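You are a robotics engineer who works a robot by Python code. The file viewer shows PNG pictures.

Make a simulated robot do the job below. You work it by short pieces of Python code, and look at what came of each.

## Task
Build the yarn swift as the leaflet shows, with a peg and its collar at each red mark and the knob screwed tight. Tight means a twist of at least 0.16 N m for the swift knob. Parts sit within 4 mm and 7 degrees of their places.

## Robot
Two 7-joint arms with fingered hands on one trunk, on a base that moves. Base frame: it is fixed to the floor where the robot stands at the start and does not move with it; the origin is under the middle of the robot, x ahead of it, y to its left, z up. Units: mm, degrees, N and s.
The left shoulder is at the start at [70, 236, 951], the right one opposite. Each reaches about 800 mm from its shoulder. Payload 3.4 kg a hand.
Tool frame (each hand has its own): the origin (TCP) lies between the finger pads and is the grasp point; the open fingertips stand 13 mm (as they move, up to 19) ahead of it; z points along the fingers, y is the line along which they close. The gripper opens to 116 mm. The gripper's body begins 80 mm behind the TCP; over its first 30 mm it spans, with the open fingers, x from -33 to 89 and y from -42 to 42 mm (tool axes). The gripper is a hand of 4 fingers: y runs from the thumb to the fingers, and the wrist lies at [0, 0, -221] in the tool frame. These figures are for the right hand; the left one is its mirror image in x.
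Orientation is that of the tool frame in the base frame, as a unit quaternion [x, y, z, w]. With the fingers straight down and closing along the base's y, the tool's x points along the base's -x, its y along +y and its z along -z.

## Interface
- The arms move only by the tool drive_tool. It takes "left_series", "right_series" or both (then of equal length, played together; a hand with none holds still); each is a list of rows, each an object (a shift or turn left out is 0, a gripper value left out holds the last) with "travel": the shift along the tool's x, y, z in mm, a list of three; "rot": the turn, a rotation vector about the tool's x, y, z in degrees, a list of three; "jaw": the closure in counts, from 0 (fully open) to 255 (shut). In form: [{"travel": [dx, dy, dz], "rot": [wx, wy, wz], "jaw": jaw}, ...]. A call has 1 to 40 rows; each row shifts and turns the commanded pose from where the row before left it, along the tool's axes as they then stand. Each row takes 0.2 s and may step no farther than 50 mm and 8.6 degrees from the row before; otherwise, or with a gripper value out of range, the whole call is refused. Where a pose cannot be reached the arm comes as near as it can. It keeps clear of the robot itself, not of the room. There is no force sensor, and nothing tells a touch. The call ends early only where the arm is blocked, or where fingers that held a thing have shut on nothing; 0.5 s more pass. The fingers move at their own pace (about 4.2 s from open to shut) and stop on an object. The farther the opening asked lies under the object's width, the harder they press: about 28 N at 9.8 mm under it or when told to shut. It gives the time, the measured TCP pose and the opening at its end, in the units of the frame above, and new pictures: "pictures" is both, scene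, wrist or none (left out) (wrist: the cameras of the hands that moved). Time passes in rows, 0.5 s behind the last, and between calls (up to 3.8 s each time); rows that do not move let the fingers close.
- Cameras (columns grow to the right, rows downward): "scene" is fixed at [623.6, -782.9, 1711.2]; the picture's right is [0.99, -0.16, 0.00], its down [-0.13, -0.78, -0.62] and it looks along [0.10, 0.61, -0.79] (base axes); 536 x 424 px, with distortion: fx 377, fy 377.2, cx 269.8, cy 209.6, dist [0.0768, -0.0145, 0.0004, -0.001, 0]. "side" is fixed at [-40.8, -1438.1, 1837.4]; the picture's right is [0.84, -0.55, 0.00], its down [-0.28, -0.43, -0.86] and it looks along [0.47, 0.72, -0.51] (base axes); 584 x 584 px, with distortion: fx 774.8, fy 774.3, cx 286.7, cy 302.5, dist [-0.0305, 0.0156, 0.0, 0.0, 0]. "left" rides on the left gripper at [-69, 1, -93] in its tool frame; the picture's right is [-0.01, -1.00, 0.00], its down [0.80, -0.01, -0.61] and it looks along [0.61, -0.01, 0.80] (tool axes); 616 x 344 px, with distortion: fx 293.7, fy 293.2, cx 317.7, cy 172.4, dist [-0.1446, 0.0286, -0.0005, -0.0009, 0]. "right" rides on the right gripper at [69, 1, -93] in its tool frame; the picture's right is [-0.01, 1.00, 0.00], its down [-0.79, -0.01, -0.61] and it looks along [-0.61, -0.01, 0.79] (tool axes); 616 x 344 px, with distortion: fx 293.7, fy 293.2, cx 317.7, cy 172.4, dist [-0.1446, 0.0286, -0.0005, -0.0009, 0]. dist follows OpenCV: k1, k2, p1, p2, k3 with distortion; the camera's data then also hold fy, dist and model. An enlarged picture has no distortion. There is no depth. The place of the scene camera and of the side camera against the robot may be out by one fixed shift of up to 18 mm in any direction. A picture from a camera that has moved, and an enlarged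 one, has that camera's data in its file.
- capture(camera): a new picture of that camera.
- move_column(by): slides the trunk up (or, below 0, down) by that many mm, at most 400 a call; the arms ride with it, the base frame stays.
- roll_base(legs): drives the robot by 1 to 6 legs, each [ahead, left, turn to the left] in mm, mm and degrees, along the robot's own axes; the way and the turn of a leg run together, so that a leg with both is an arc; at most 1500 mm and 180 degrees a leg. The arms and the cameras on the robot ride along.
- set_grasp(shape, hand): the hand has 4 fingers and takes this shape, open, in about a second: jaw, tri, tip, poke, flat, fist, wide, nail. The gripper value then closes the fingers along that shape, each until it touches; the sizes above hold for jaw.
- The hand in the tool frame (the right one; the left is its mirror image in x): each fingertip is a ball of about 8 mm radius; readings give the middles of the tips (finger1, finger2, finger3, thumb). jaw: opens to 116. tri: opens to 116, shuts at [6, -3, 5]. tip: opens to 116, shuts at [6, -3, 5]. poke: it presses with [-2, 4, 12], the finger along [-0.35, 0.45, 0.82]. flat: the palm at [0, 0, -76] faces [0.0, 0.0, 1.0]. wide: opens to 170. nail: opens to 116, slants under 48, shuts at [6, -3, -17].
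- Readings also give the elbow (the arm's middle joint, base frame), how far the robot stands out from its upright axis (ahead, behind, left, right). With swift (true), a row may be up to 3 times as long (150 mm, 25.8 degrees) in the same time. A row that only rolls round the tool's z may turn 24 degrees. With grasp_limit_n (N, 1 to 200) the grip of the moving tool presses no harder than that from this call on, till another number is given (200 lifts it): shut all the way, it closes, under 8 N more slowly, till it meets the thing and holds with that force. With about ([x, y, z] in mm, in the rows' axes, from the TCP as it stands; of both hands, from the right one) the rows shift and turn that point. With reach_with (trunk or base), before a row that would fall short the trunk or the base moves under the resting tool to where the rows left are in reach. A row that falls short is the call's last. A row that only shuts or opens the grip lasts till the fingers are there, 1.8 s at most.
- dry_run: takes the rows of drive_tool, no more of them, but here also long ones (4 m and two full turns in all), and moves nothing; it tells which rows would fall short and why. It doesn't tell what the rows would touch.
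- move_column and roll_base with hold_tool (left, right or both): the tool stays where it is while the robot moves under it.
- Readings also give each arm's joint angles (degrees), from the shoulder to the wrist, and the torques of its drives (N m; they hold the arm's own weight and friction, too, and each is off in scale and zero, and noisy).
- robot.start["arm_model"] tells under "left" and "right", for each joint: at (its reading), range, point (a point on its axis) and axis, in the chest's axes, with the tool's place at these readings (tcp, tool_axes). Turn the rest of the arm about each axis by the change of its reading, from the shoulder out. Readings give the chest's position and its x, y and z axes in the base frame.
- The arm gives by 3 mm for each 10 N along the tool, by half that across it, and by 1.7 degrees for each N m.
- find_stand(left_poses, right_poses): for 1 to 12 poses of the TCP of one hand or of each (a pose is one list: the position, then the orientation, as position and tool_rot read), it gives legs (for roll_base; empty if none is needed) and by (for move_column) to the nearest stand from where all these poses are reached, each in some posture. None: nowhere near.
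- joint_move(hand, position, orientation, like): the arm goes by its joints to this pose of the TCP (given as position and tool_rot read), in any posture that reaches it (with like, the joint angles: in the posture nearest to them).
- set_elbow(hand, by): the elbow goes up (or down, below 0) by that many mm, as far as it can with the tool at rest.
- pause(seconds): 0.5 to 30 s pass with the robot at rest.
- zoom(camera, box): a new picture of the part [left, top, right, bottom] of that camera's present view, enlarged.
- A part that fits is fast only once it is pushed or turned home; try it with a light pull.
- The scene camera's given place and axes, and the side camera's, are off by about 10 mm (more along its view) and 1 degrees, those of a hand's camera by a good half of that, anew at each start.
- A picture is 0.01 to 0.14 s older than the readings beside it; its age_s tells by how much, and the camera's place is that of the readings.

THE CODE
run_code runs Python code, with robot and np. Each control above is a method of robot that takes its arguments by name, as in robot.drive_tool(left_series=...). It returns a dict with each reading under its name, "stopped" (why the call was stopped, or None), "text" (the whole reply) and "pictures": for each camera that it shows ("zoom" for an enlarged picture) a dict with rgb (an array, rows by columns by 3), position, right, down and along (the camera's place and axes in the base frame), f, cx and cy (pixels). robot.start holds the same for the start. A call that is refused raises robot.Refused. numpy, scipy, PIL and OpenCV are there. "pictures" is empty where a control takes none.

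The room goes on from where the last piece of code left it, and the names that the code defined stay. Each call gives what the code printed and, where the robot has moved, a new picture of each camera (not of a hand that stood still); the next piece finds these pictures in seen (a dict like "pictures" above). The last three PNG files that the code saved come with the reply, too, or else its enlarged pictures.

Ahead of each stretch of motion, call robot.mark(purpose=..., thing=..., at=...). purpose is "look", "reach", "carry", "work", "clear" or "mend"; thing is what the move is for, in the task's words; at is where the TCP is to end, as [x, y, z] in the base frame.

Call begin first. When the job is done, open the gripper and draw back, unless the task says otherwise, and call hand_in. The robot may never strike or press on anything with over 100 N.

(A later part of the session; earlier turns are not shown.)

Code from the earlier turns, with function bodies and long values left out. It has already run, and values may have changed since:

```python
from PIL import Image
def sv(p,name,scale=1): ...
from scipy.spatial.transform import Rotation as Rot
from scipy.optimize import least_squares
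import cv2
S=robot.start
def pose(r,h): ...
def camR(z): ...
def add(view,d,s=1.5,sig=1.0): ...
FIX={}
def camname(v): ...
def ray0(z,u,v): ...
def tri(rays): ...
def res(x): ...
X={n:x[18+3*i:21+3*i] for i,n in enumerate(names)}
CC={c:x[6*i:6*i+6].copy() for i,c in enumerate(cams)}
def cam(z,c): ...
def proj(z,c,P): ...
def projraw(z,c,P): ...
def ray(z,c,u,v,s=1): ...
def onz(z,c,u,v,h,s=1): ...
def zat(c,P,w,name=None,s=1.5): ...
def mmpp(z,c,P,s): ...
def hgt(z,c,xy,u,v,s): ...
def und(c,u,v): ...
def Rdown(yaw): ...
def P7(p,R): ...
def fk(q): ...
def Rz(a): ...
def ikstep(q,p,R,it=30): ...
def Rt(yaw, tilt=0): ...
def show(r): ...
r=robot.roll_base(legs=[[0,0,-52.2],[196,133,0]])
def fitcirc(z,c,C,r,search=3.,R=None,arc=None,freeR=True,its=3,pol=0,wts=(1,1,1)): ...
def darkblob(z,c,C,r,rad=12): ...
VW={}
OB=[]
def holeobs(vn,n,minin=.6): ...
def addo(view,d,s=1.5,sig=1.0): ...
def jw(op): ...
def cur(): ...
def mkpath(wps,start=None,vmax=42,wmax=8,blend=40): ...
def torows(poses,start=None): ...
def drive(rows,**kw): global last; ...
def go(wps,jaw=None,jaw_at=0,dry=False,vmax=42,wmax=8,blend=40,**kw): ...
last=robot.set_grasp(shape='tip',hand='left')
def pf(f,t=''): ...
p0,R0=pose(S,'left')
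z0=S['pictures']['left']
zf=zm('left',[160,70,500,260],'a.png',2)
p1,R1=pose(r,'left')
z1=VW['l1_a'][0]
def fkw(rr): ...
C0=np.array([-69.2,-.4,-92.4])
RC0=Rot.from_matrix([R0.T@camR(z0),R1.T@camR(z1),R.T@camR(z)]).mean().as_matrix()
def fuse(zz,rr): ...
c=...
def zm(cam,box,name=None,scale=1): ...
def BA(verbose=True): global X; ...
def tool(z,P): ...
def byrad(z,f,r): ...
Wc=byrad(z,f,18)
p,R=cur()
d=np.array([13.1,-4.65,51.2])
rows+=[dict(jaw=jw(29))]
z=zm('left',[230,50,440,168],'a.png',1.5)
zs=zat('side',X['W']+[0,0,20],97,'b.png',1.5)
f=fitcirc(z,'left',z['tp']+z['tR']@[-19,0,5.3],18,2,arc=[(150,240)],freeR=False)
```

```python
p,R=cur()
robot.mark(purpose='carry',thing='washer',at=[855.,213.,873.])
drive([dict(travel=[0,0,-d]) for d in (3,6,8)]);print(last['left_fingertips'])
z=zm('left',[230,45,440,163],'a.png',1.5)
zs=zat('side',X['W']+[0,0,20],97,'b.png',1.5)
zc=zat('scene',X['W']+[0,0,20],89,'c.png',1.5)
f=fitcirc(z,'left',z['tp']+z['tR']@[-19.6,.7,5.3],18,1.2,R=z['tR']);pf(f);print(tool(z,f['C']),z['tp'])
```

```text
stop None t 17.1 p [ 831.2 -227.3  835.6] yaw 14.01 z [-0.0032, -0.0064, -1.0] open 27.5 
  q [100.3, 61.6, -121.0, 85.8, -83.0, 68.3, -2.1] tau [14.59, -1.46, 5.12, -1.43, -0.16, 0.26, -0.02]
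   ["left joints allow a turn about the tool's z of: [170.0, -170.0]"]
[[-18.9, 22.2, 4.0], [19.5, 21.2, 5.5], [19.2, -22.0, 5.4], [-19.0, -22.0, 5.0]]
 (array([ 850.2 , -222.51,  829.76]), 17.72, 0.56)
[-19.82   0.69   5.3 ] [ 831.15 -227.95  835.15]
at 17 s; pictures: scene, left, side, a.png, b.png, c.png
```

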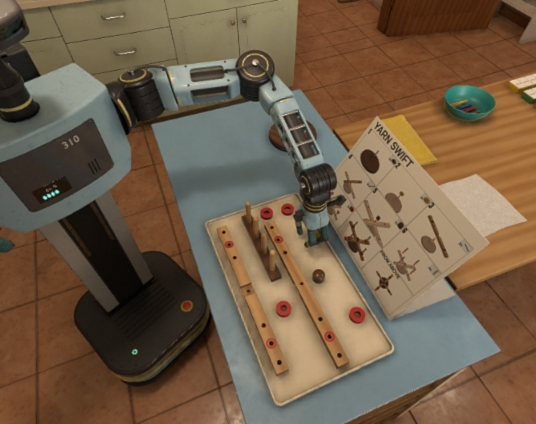

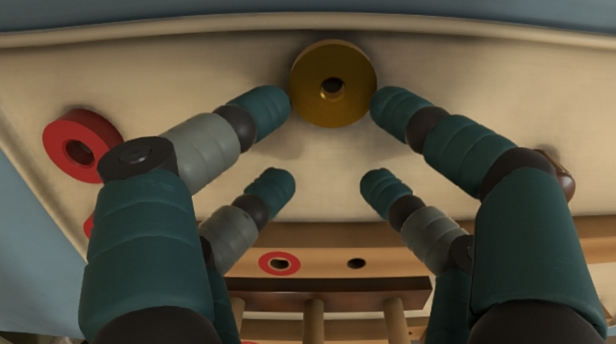

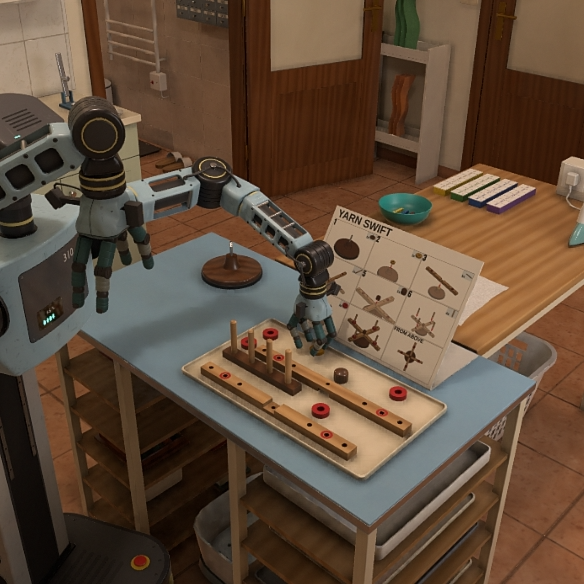

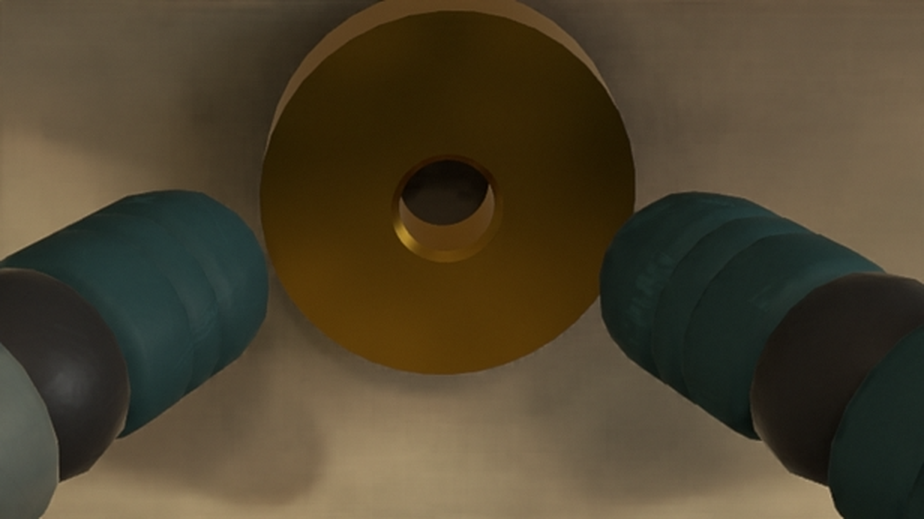

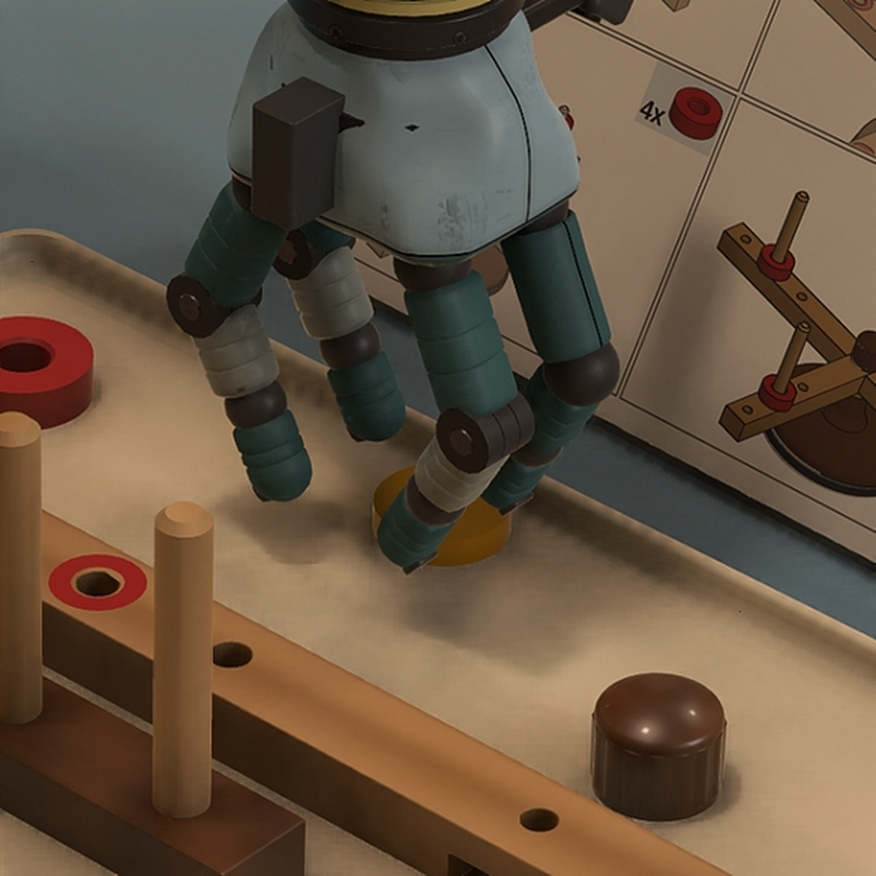

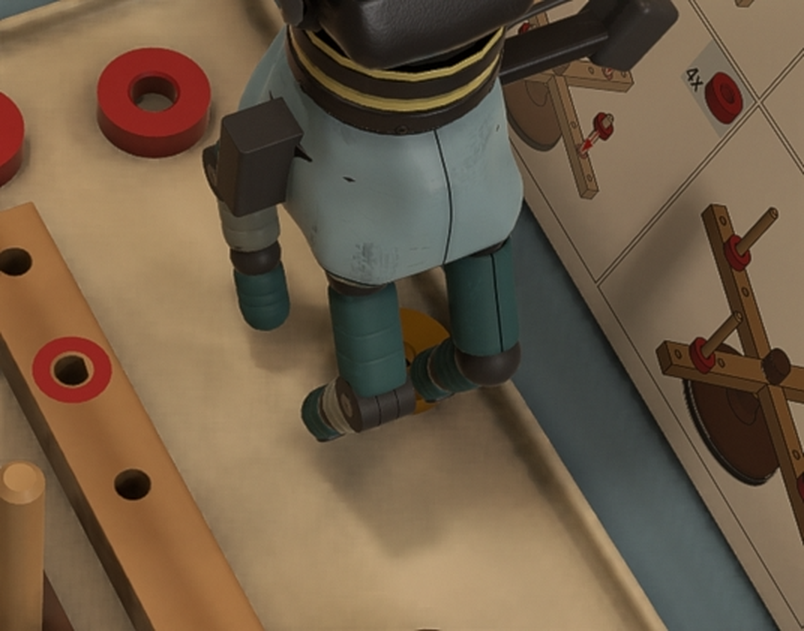

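```python
f=fitcirc(z,'left',X['W'],18,2,arc=[(130,260)],freeR=False);pf(f)
f=fitcirc(z,'left',f['C'],18,.8);pf(f);Wc=byrad(z,f,18);print(Wc,tool(z,Wc))
im=np.array(Image.fromarray(zs['rgb']).resize((1752,1752),Image.LANCZOS))
for t in last['left_fingertips']:
    P=z['tp']+z['tR']@np.array(t);uv=(proj(zs,'side',P)[0]+.5)*3-.5;cv2.circle(im,tuple(int(a) for a in uv),int(8/mmpp(zs,'side',P,3)),(255,255,0),1)
Image.fromarray(im[600:1300,400:1200]).save('b.png')
```

```text
(array([ 849.4 , -225.05,  812.34]), 18.0, 0.98)
 (array([ 849.43, -225.04,  812.34]), 18.03, 0.97)
[ 849.5  -225.01  812.53] [-18.61  -1.47  22.55]
at 17 s; pictures: b.png
```

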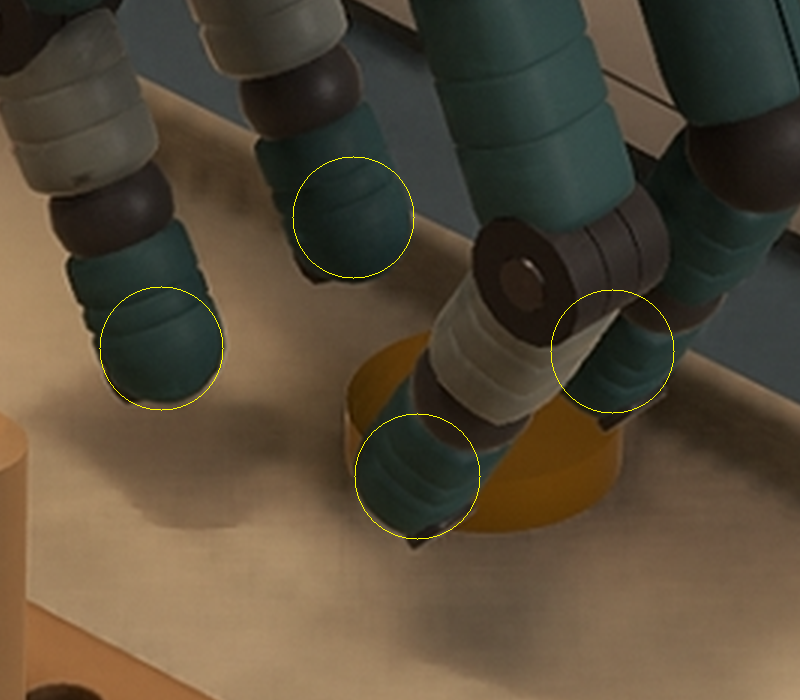

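```python
robot.mark(purpose='mend',thing='washer',at=[831.,-229.,800.])
last=robot.set_grasp(shape='nail',hand='left');print(last['left_fingertips'])
drive([dict(travel=[0.4,-1.4,0],jaw=jw(46)),dict(jaw=jw(46))]+[dict()]*3,grasp_limit_n=12);print(last['left_fingertips'])
z=zm('left',[200,20,470,220],'a.png',1.5)
zs=zat('side',X['W']+[0,0,30],97,'b.png',1.5)
```

```text
[[-18.2, 62.8, 6.5], [18.6, 62.9, 6.4], [19.6, -63.0, 6.1], [-19.7, -64.0, 4.1]]
stop None t 19.6 p [ 832.4 -228.2  834.4] yaw 14.01 z [-0.0032, -0.0064, -1.0] open 48.7 
  q [100.3, 61.3, -121.0, 85.6, -82.9, 68.3, -2.0] tau [14.87, -1.13, 5.2, -1.31, -0.21, 0.18, 0.03]
   ["left joints allow a turn about the tool's z of: [170.0, -170.0]"]
[[-19.0, 27.4, -12.4], [18.9, 28.1, -11.8], [19.0, -27.7, -12.6], [-19.1, -27.6, -12.6]]
at 20 s; pictures: scene, left, side, a.png, b.png
```

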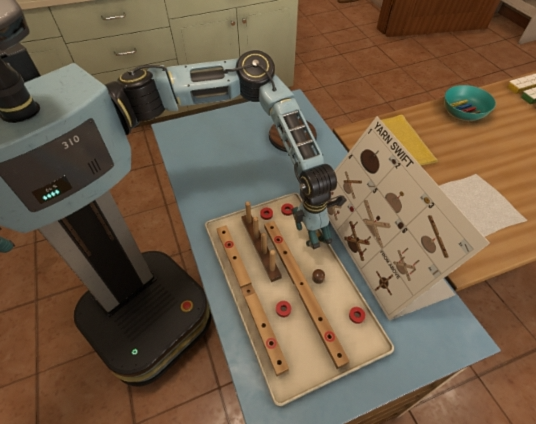

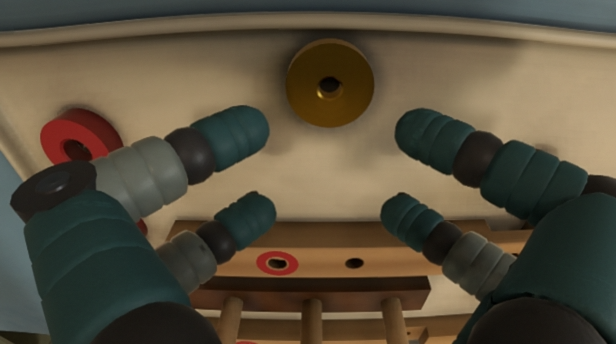

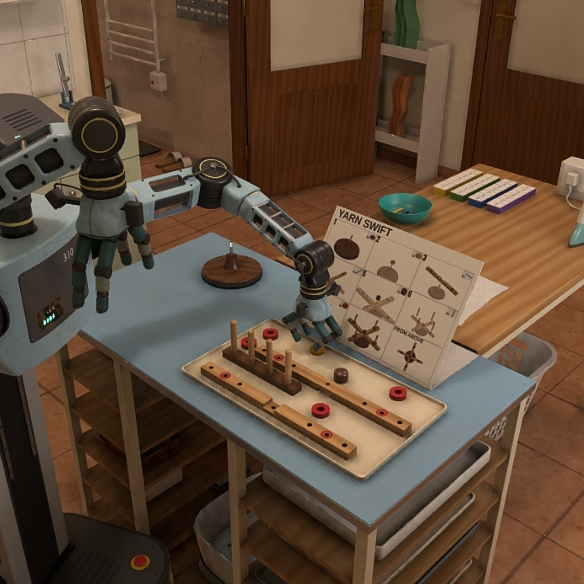

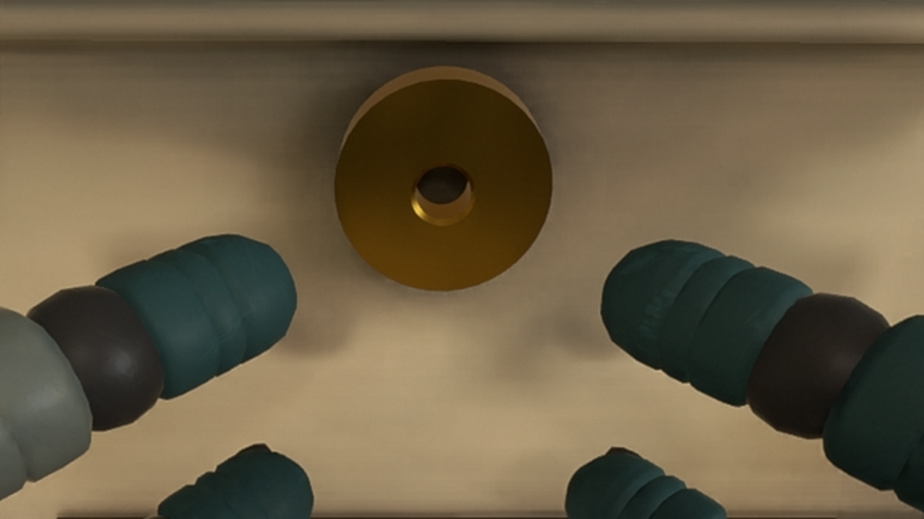

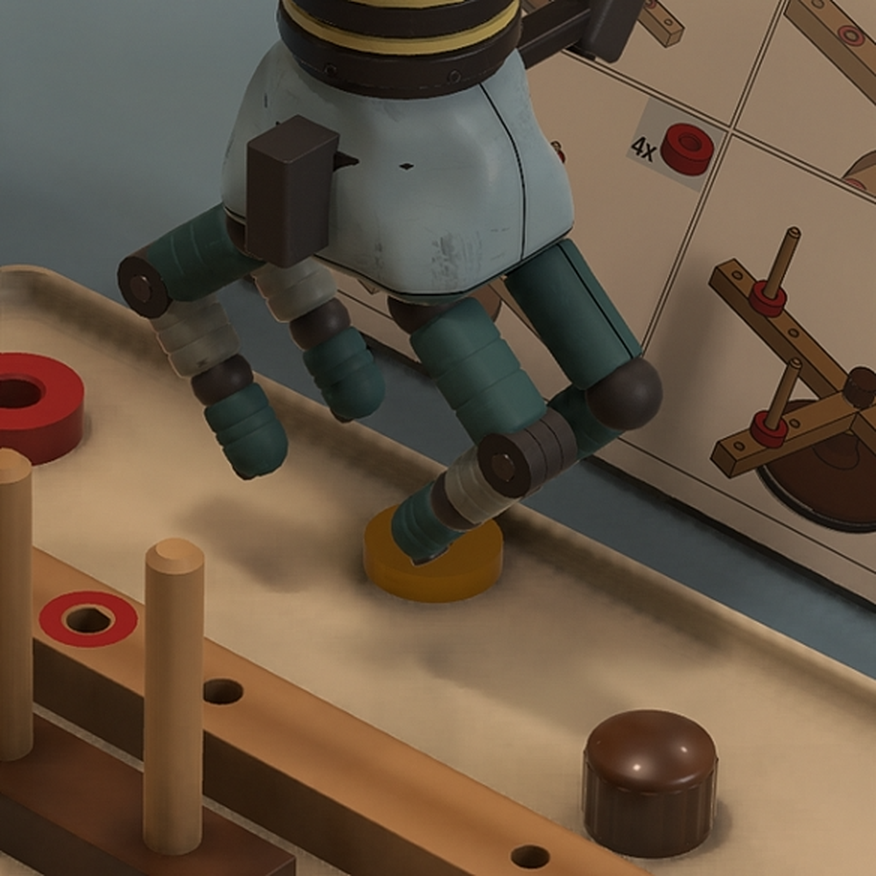

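```python
z2=zm('left',[200,160,340,240],'a.png',1.5)
P=z['tp']+z['tR']@[0,0,-10]
zs=zat('side',P,60,'b.png',1.5)
zr=zat('right',P,70,'c.png',1.5)
f=fitcirc(z,'left',Wc,18,2,arc=[(130,260)],freeR=False)
f=fitcirc(z,'left',f['C'],18,.8);pf(f);Wc=byrad(z,f,18);print(Wc,tool(z,Wc))
```

```text
(array([ 850.51, -224.19,  812.53]), 17.79, 1.0)
[ 850.01 -224.38  811.17] [-18.89  -0.23  22.7 ]
at 20 s; pictures: a.png, b.png, c.png
```

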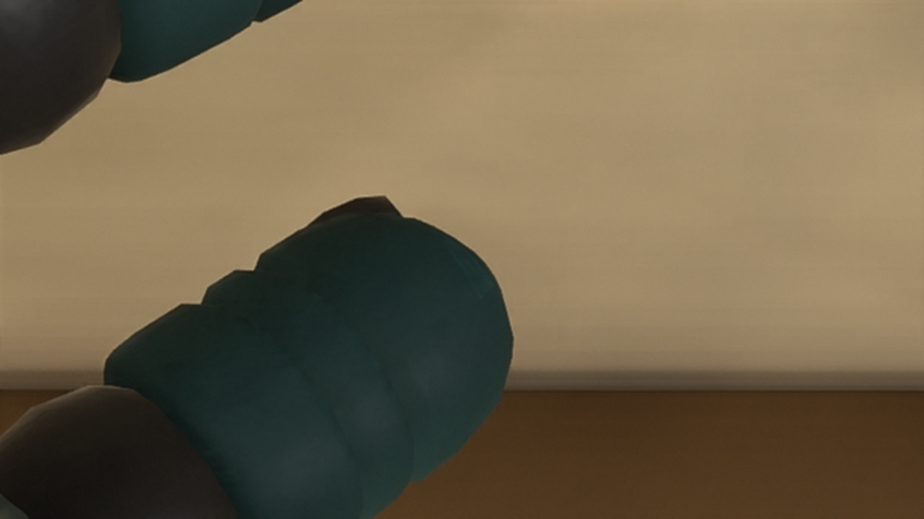

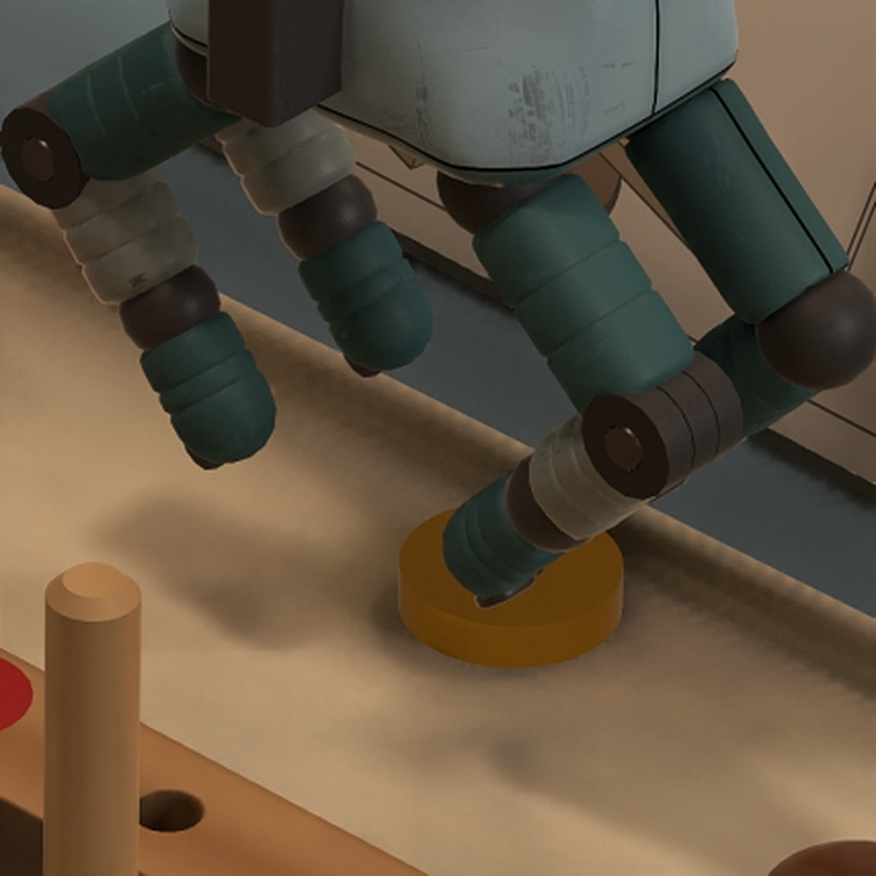

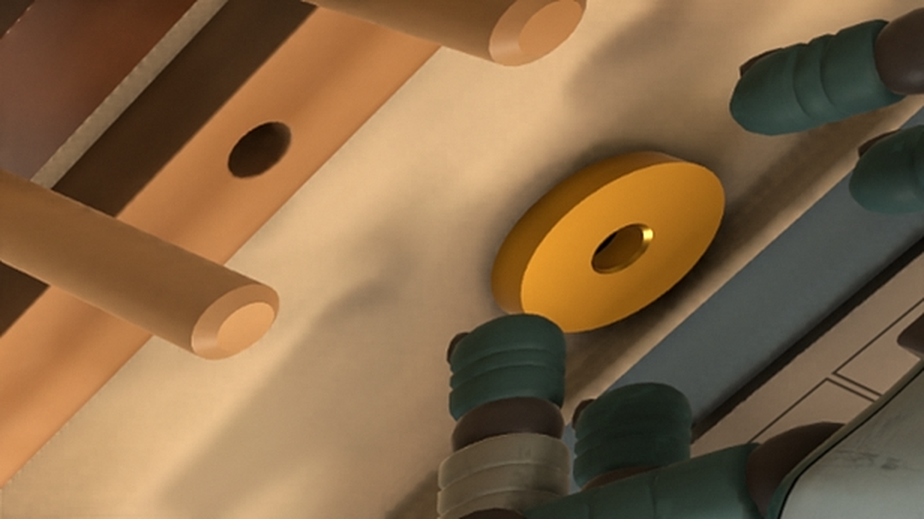

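```python
robot.mark(purpose='mend',thing='washer',at=[832.,-228.,815.])
last=robot.set_grasp(shape='jaw',hand='left')
p,R=cur();G=np.array([-19,0,5.])
R2=R@Rot.from_euler('y',3,degrees=True).as_matrix();print('camera side dz',(R2@[-1,0,0])[2])
g=p+R@(G+[0.1,-0.2,20.3])
rows=torows(mkpath([(g+[0,0,5]-R2@G,R2)],vmax=2));rows[0]['jaw']=jw(42);print(len(rows))
rows+=[dict()]*3+[dict(travel=[float(a) for a in R2.T@[0,0,-2.5]])]*2+[dict()]*2+[dict(jaw=jw(24))]+[dict()]*2
drive(rows,grasp_limit_n=8);print(last['left_fingertips'])
z=zm('left',[230,45,440,163],'a.png',1.5)
zr=zat('right',X['W'],70,'c.png',1.5)
f=fitcirc(z,'left',Wc,18,2,arc=[(130,260)],freeR=False)
f=fitcirc(z,'left',f['C'],18,.8);pf(f);print(byrad(z,f,18),tool(z,byrad(z,f,18)))
```

```text
camera side dz -0.057027710440096545
10
stop None t 25.4 p [ 832.2 -230.3  819.3] yaw 13.81 z [-0.046, -0.0197, -0.9987] open 28.0 
  q [96.9, 60.2, -120.0, 81.7, -79.6, 66.5, -5.9] tau [9.08, 0.21, 1.2, -1.27, -0.14, 1.44, 0.13]
   ["left joints allow a turn about the tool's z of: [160.0, -180.0]"]
[[-19.4, 20.3, 3.8], [18.9, 8.0, 0.3], [19.3, -7.6, 0.3], [-18.6, -25.1, 4.4]]
 (array([ 849.72, -227.81,  811.17]), 18.15, 0.91)
[ 850.11 -227.66  811.97] [-19.    -1.59   6.03]
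at 25 s; pictures: scene, left, side, a.png, c.png
```

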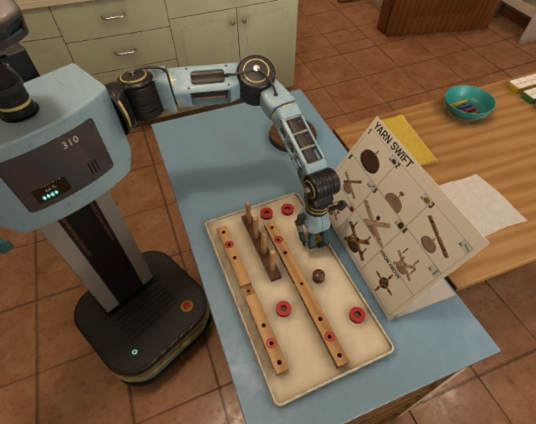

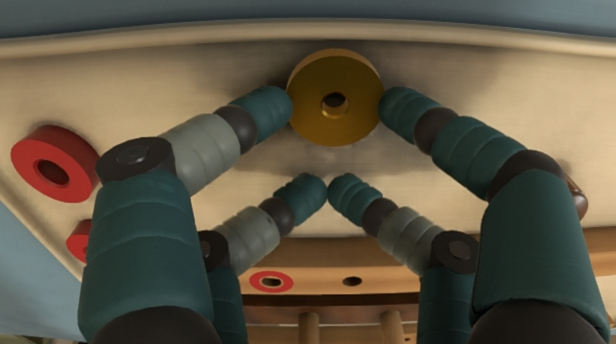

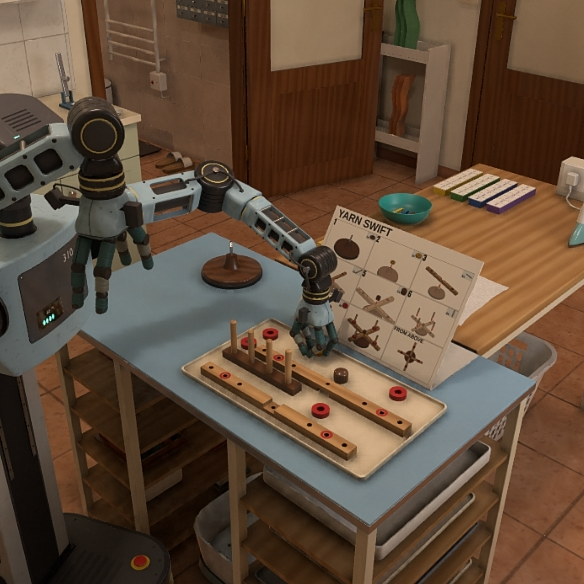

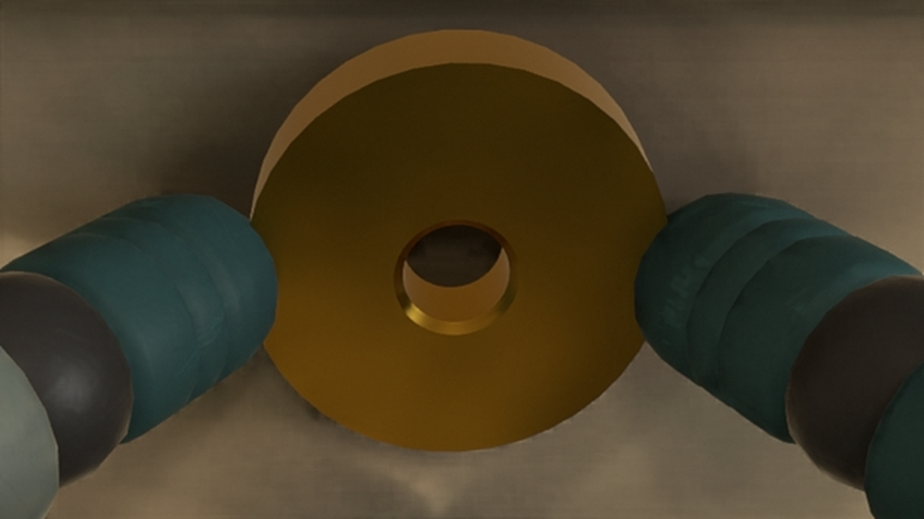

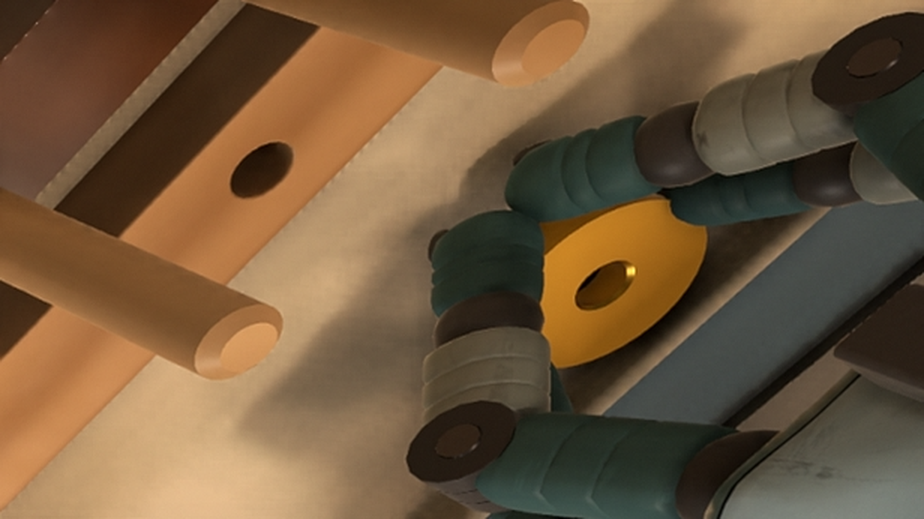

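```python
p,R=cur()
def wrow(d,R=None,**k):
    R=cur()[1] if R is None else R
    return dict(travel=[float(a) for a in R.T@np.array(d,float)],**k)
robot.mark(purpose='carry',thing='washer',at=[855.,213.,873.])
drive([wrow([0,0,d]) for d in (1,2,3,4,4)],grasp_limit_n=5);print(last['left_fingertips'])
z=zm('left',[230,35,440,153],'a.png',1.5)
zr=zat('right',X['W'],70,'c.png',1.5)
```

```text
stop stopped in row 5 (left hand): the held thing left the tool; the commanded pose is now the measured one t 27.1 p [ 832.  -228.7  830.7] yaw 14.02 z [-0.0529, -0.0125, -0.9985] open 24.3 
  q [98.2, 60.8, -119.5, 82.4, -79.4, 68.7, -5.5] tau [14.65, -1.42, 4.83, -1.33, -0.19, 0.18, -0.01]
   ["left joints allow a turn about the tool's z of: [160.0, -180.0]", 'stopped in row 5 (left hand): the held thing left the tool; the commanded pose is now the measured one']
[[-19.0, 19.6, 5.0], [18.6, 18.4, 3.6], [18.7, -18.8, 4.2], [-18.9, -18.7, 4.3]]
at 27 s; pictures: scene, left, side, a.png, c.png
```

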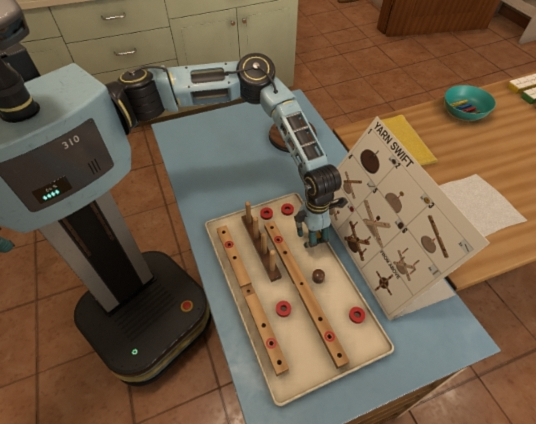

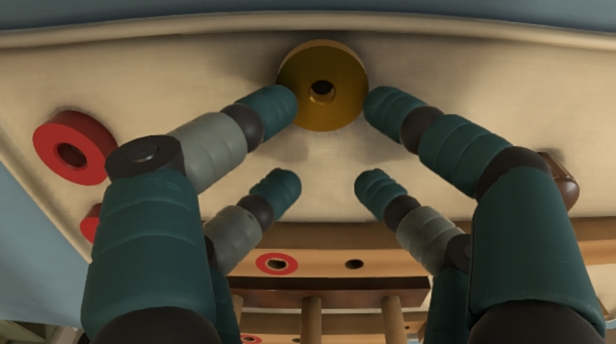

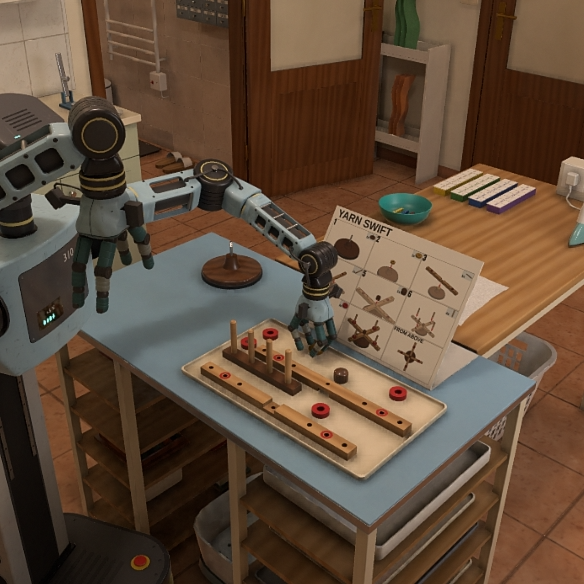

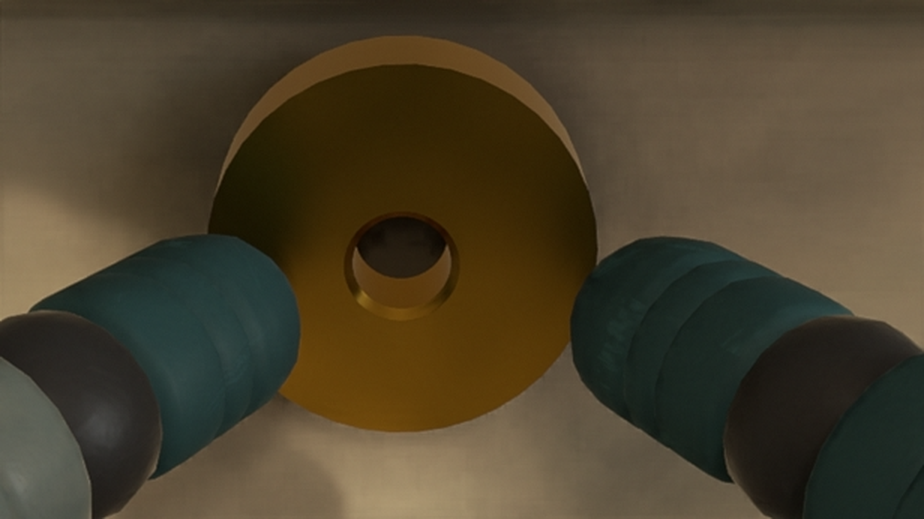

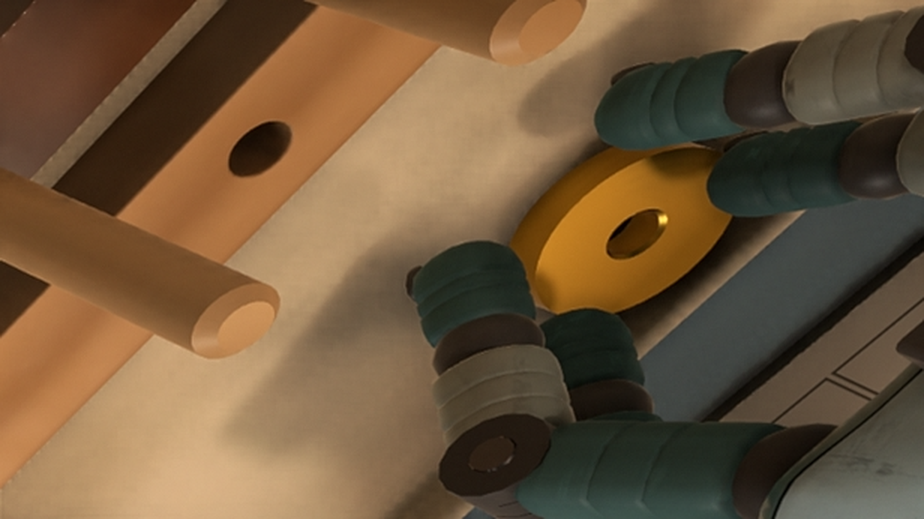

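```python
f=fitcirc(z,'left',Wc+[-.7,3,0],18,2.5,arc=[(150,240)],freeR=False)
f=fitcirc(z,'left',f['C'],18,.8);pf(f);Wc=byrad(z,f,18);print(Wc,tool(z,Wc))
def circ(C,r,R=np.eye(3),n=72): 
    t=np.linspace(0,2*np.pi,n);return np.array(C)+r*np.c_[np.cos(t),np.sin(t)]@R[:,:2].T
def over(zz,c,name,curves=(),balls=(),s=2,off=(0,0)):
    im=np.array(Image.fromarray(zz['rgb']).resize((int(zz['rgb'].shape[1]*s),int(zz['rgb'].shape[0]*s)),Image.LANCZOS))
    for cu in curves:
        uv=(proj(zz,c,cu)+off+.5)*s-.5;cv2.polylines(im,[np.round(uv*16).astype(np.int32)],False,(0,255,0),1,cv2.LINE_AA,4)
    for P,r in balls:
        o,_=cam(zz,c);d=(P-o)/np.linalg.norm(P-o);a=np.cross(d,[0,.01,1]);a/=np.linalg.norm(a)
        uv=(proj(zz,c,circ(P,r,np.c_[a,np.cross(d,a),d]))+off+.5)*s-.5;cv2.polylines(im,[np.round(uv*16).astype(np.int32)],False,(255,255,0),1,cv2.LINE_AA,4)
    Image.fromarray(im).save(name)
balls=[(z['tp']+z['tR']@np.array(t),8) for t in [[-19,19,4.3],[19,19,4.3],[19,-19,4.3],[-19,-19,4.3]]]
g=fitcirc(zr,'right',Wc,5.3,3);pf(g)
zs=zat('side',Wc+[-10,0,10],60)
off=np.array([(637+.5)/1.5-.5,(235+.5)/1.5-.5])-proj(zr,'right',Wc)[0];print(off)
over(zr,'right','a.png',[circ(Wc,18),circ(Wc-[0,0,8],18)],balls,off=off)
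over(zs,'side','b.png',[circ(Wc,18),circ(Wc-[0,0,8],18)],balls)
over(z,'left','c.png',[circ(Wc,18),circ(Wc-[0,0,8],18)],balls)
```

```text
(array([ 848.31, -221.28,  811.17]), 18.14, 0.88)
[ 848.68 -221.18  811.98] [-19.67   2.99  16.53]
 (array([ 845.51, -220.37,  811.98]), 5.32, 0.98)
[-0.44 -7.44]
at 27 s; pictures: a.png, b.png, c.png
```

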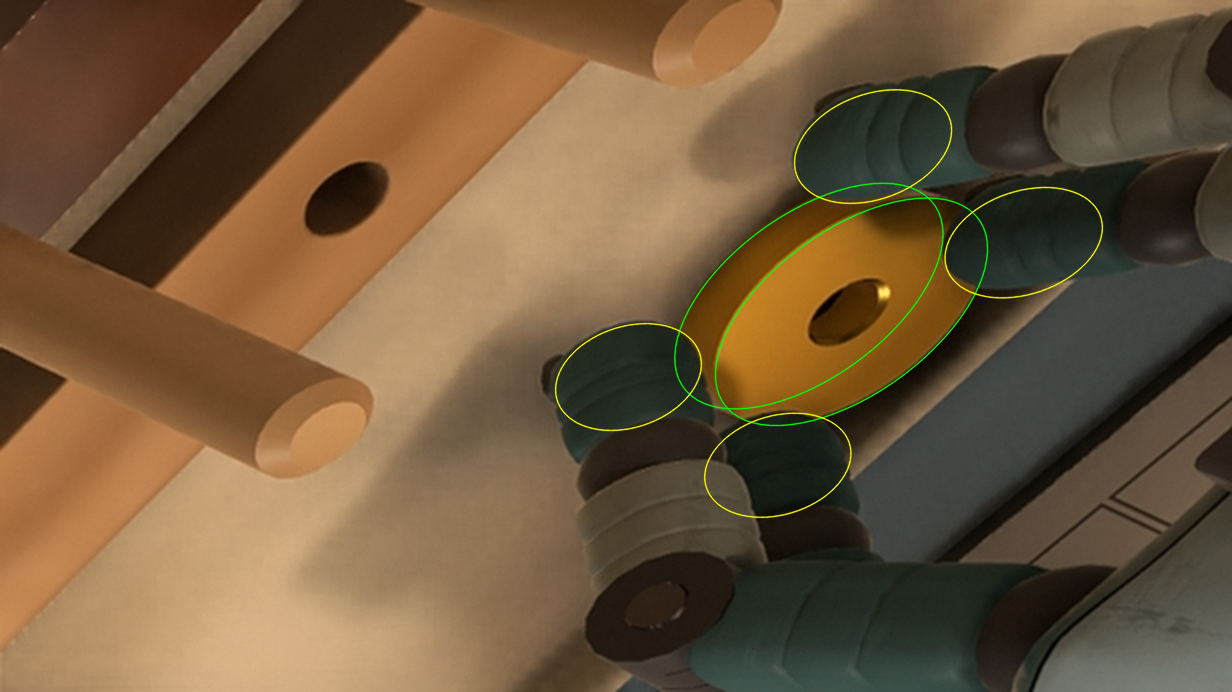

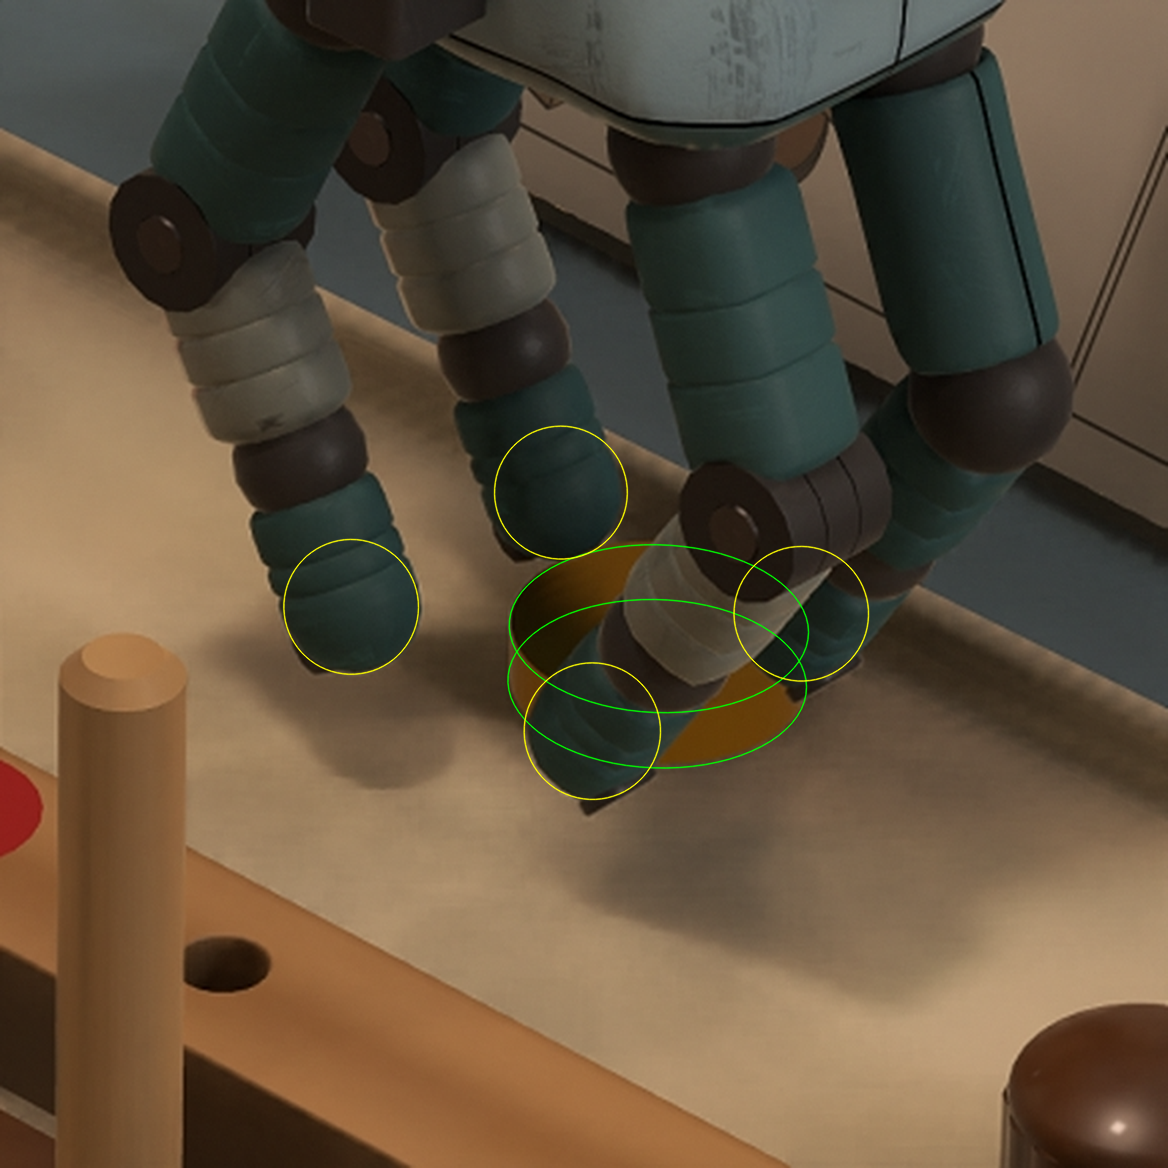

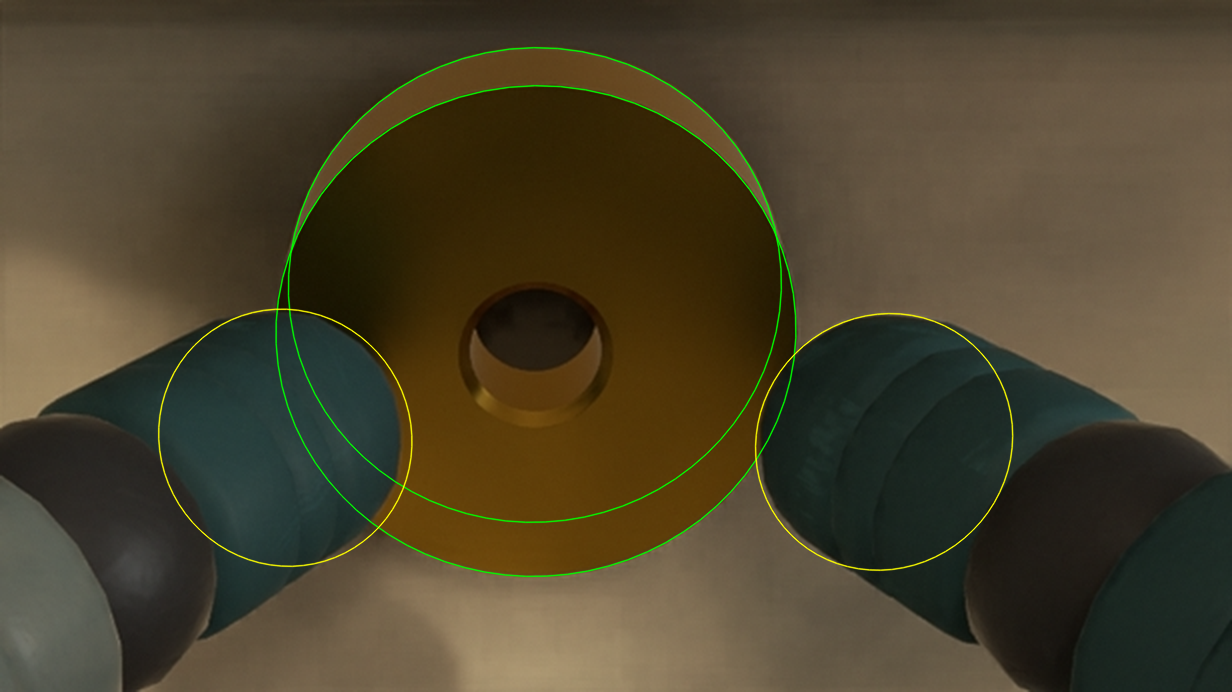

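```python
robot.mark(purpose='mend',thing='washer',at=[830.,-226.,802.])
last=robot.set_grasp(shape='nail',hand='left')
p,R=z['tp'],z['tR']
R2=Rt(14);tg=Wc-R2@[-19,0,-1.5]
rows=torows(mkpath([(tg,R2)],start=(p,R),vmax=3),start=(p,R));rows[0]['jaw']=jw(44);print(len(rows))
drive(rows,grasp_limit_n=12);print(last['left_fingertips'])
z=zm('left',[215,45,455,180],'a.png',1.5)
zr=zat('right',X['W'],70,'c.png',1.5)
zs=zat('side',Wc+[-10,0,10],60,'b.png',1.5)
f=fitcirc(z,'left',Wc,18,2.5,arc=[(150,240)],freeR=False)
f=fitcirc(z,'left',f['C'],18,.8);pf(f);Wc=byrad(z,f,18);print(Wc,tool(z,Wc))
```

```text
9
stop None t 30.1 p [ 830.9 -225.9  812.4] yaw 14.01 z [-0.002, -0.0002, -1.0] open 44.0 
  q [96.9, 60.5, -120.9, 84.4, -83.7, 65.7, -2.0] tau [14.43, -0.53, 4.7, -1.2, -0.26, 0.14, 0.01]
   ["left joints allow a turn about the tool's z of: [170.0, -170.0]"]
[[-18.7, 27.6, -14.7], [19.3, 27.1, -14.0], [18.8, -27.2, -14.4], [-17.9, -27.7, -14.8]]
 (array([ 848.78, -220.68,  811.98]), 18.05, 1.0)
[ 848.91 -220.63  812.25] [-18.78   0.31  -0.48]
at 30 s; pictures: scene, left, side, a.png, c.png, b.png
```

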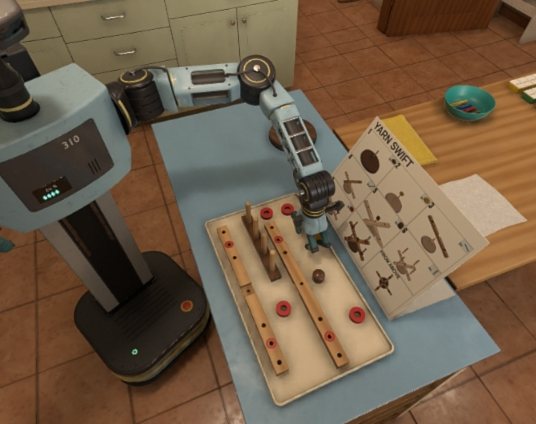

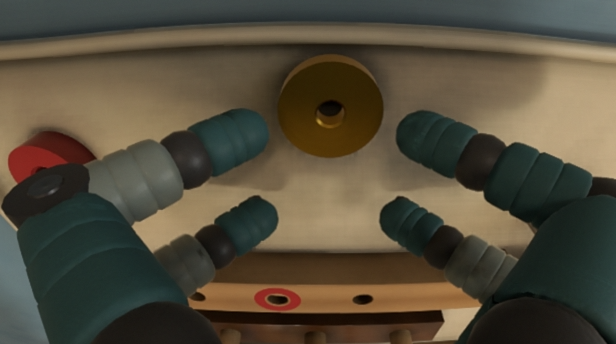

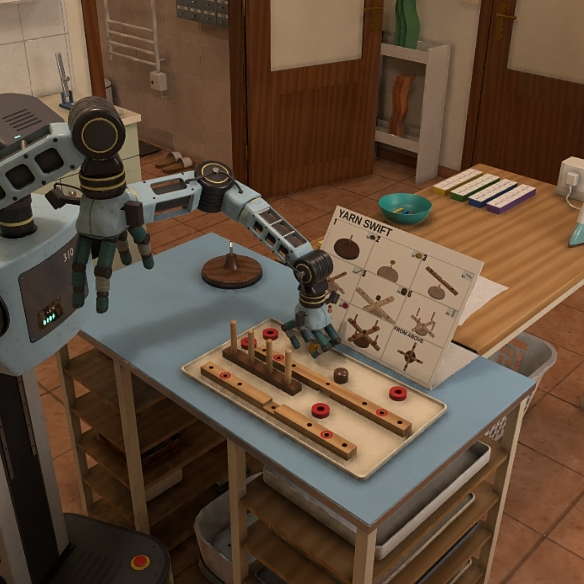

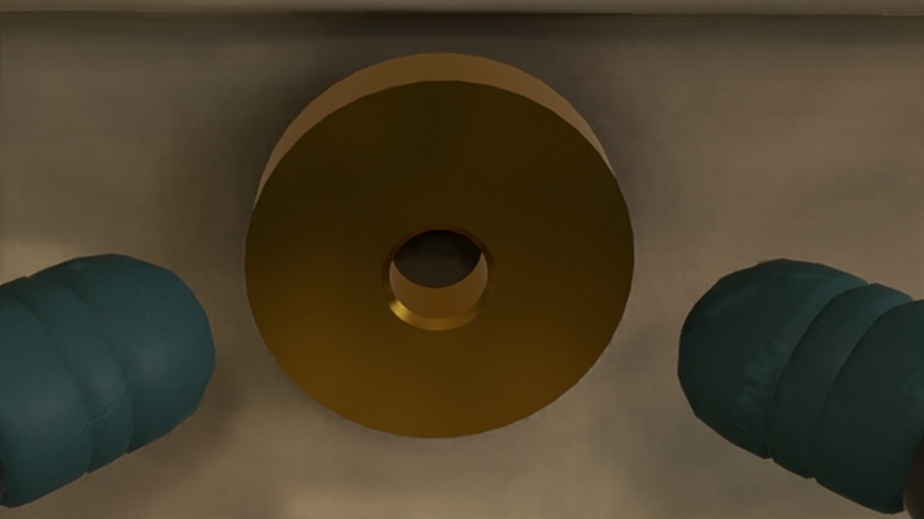

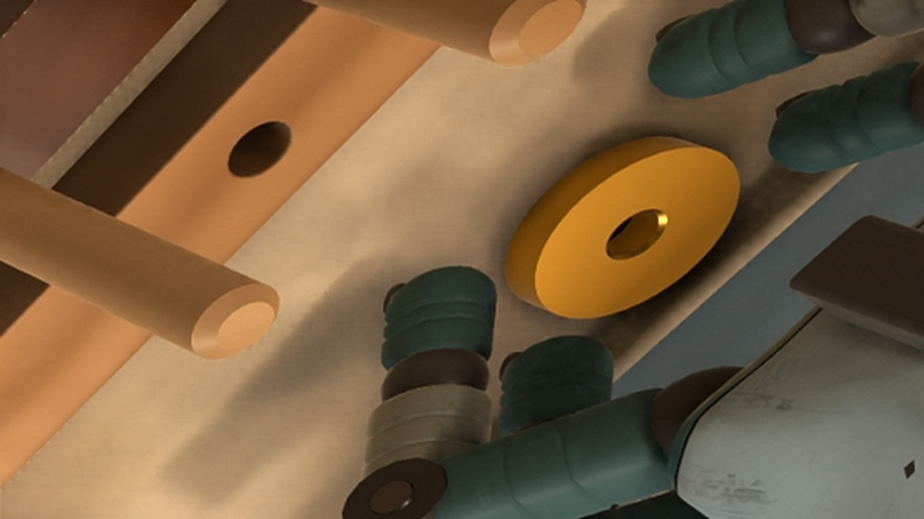

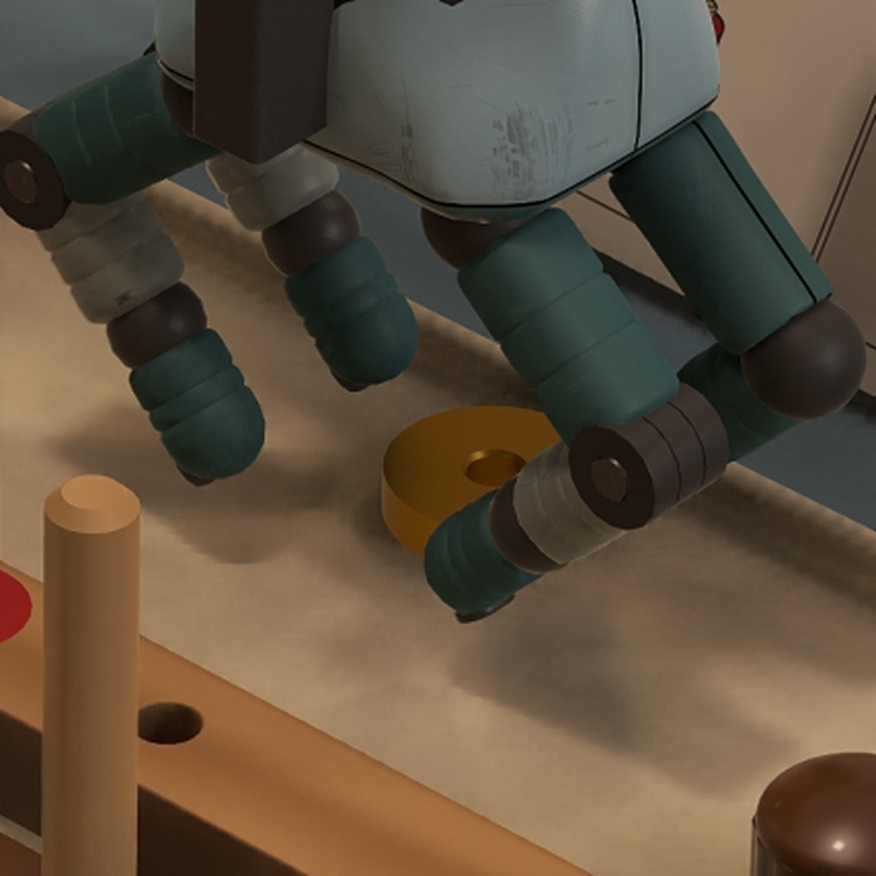

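```python
drive([dict(travel=[.2,.3,5]),dict(travel=[0,0,5]),dict(travel=[0,0,3.7]),dict(),dict(jaw=255),dict()],grasp_limit_n=5);print(last['left_fingertips'])
z=zm('left',[215,55,455,190],'a.png',1.5)
zr=zat('right',X['W'],70,'c.png',1.5)
zs=zat('side',Wc+[-10,0,10],60,'b.png',1.5)
f=fitcirc(z,'left',Wc,18,2.5,arc=[(150,240)],freeR=False)
f=fitcirc(z,'left',f['C'],18,.8);pf(f);Wc=byrad(z,f,18);print(Wc,tool(z,Wc))
```

```text
stop None t 33.8 p [ 829.8 -226.6  798. ] yaw 14.01 z [0.0, 0.0, -1.0] open 18.3 
  q [95.1, 59.8, -121.0, 83.4, -83.9, 63.9, -2.1] tau [14.21, -0.9, 4.33, -1.31, -0.12, 0.32, 0.0]
   ["left joints allow a turn about the tool's z of: [170.0, -170.0]"]
[[-18.9, 22.5, -18.2], [18.7, 5.5, -17.1], [19.2, -6.1, -16.4], [-18.7, -22.2, -17.8]]
 (array([ 847.73, -221.54,  812.25]), 17.86, 0.89)
[ 847.4  -221.66  811.64] [-19.02   0.09 -13.39]
at 34 s; pictures: scene, left, side, a.png, c.png, b.png
```

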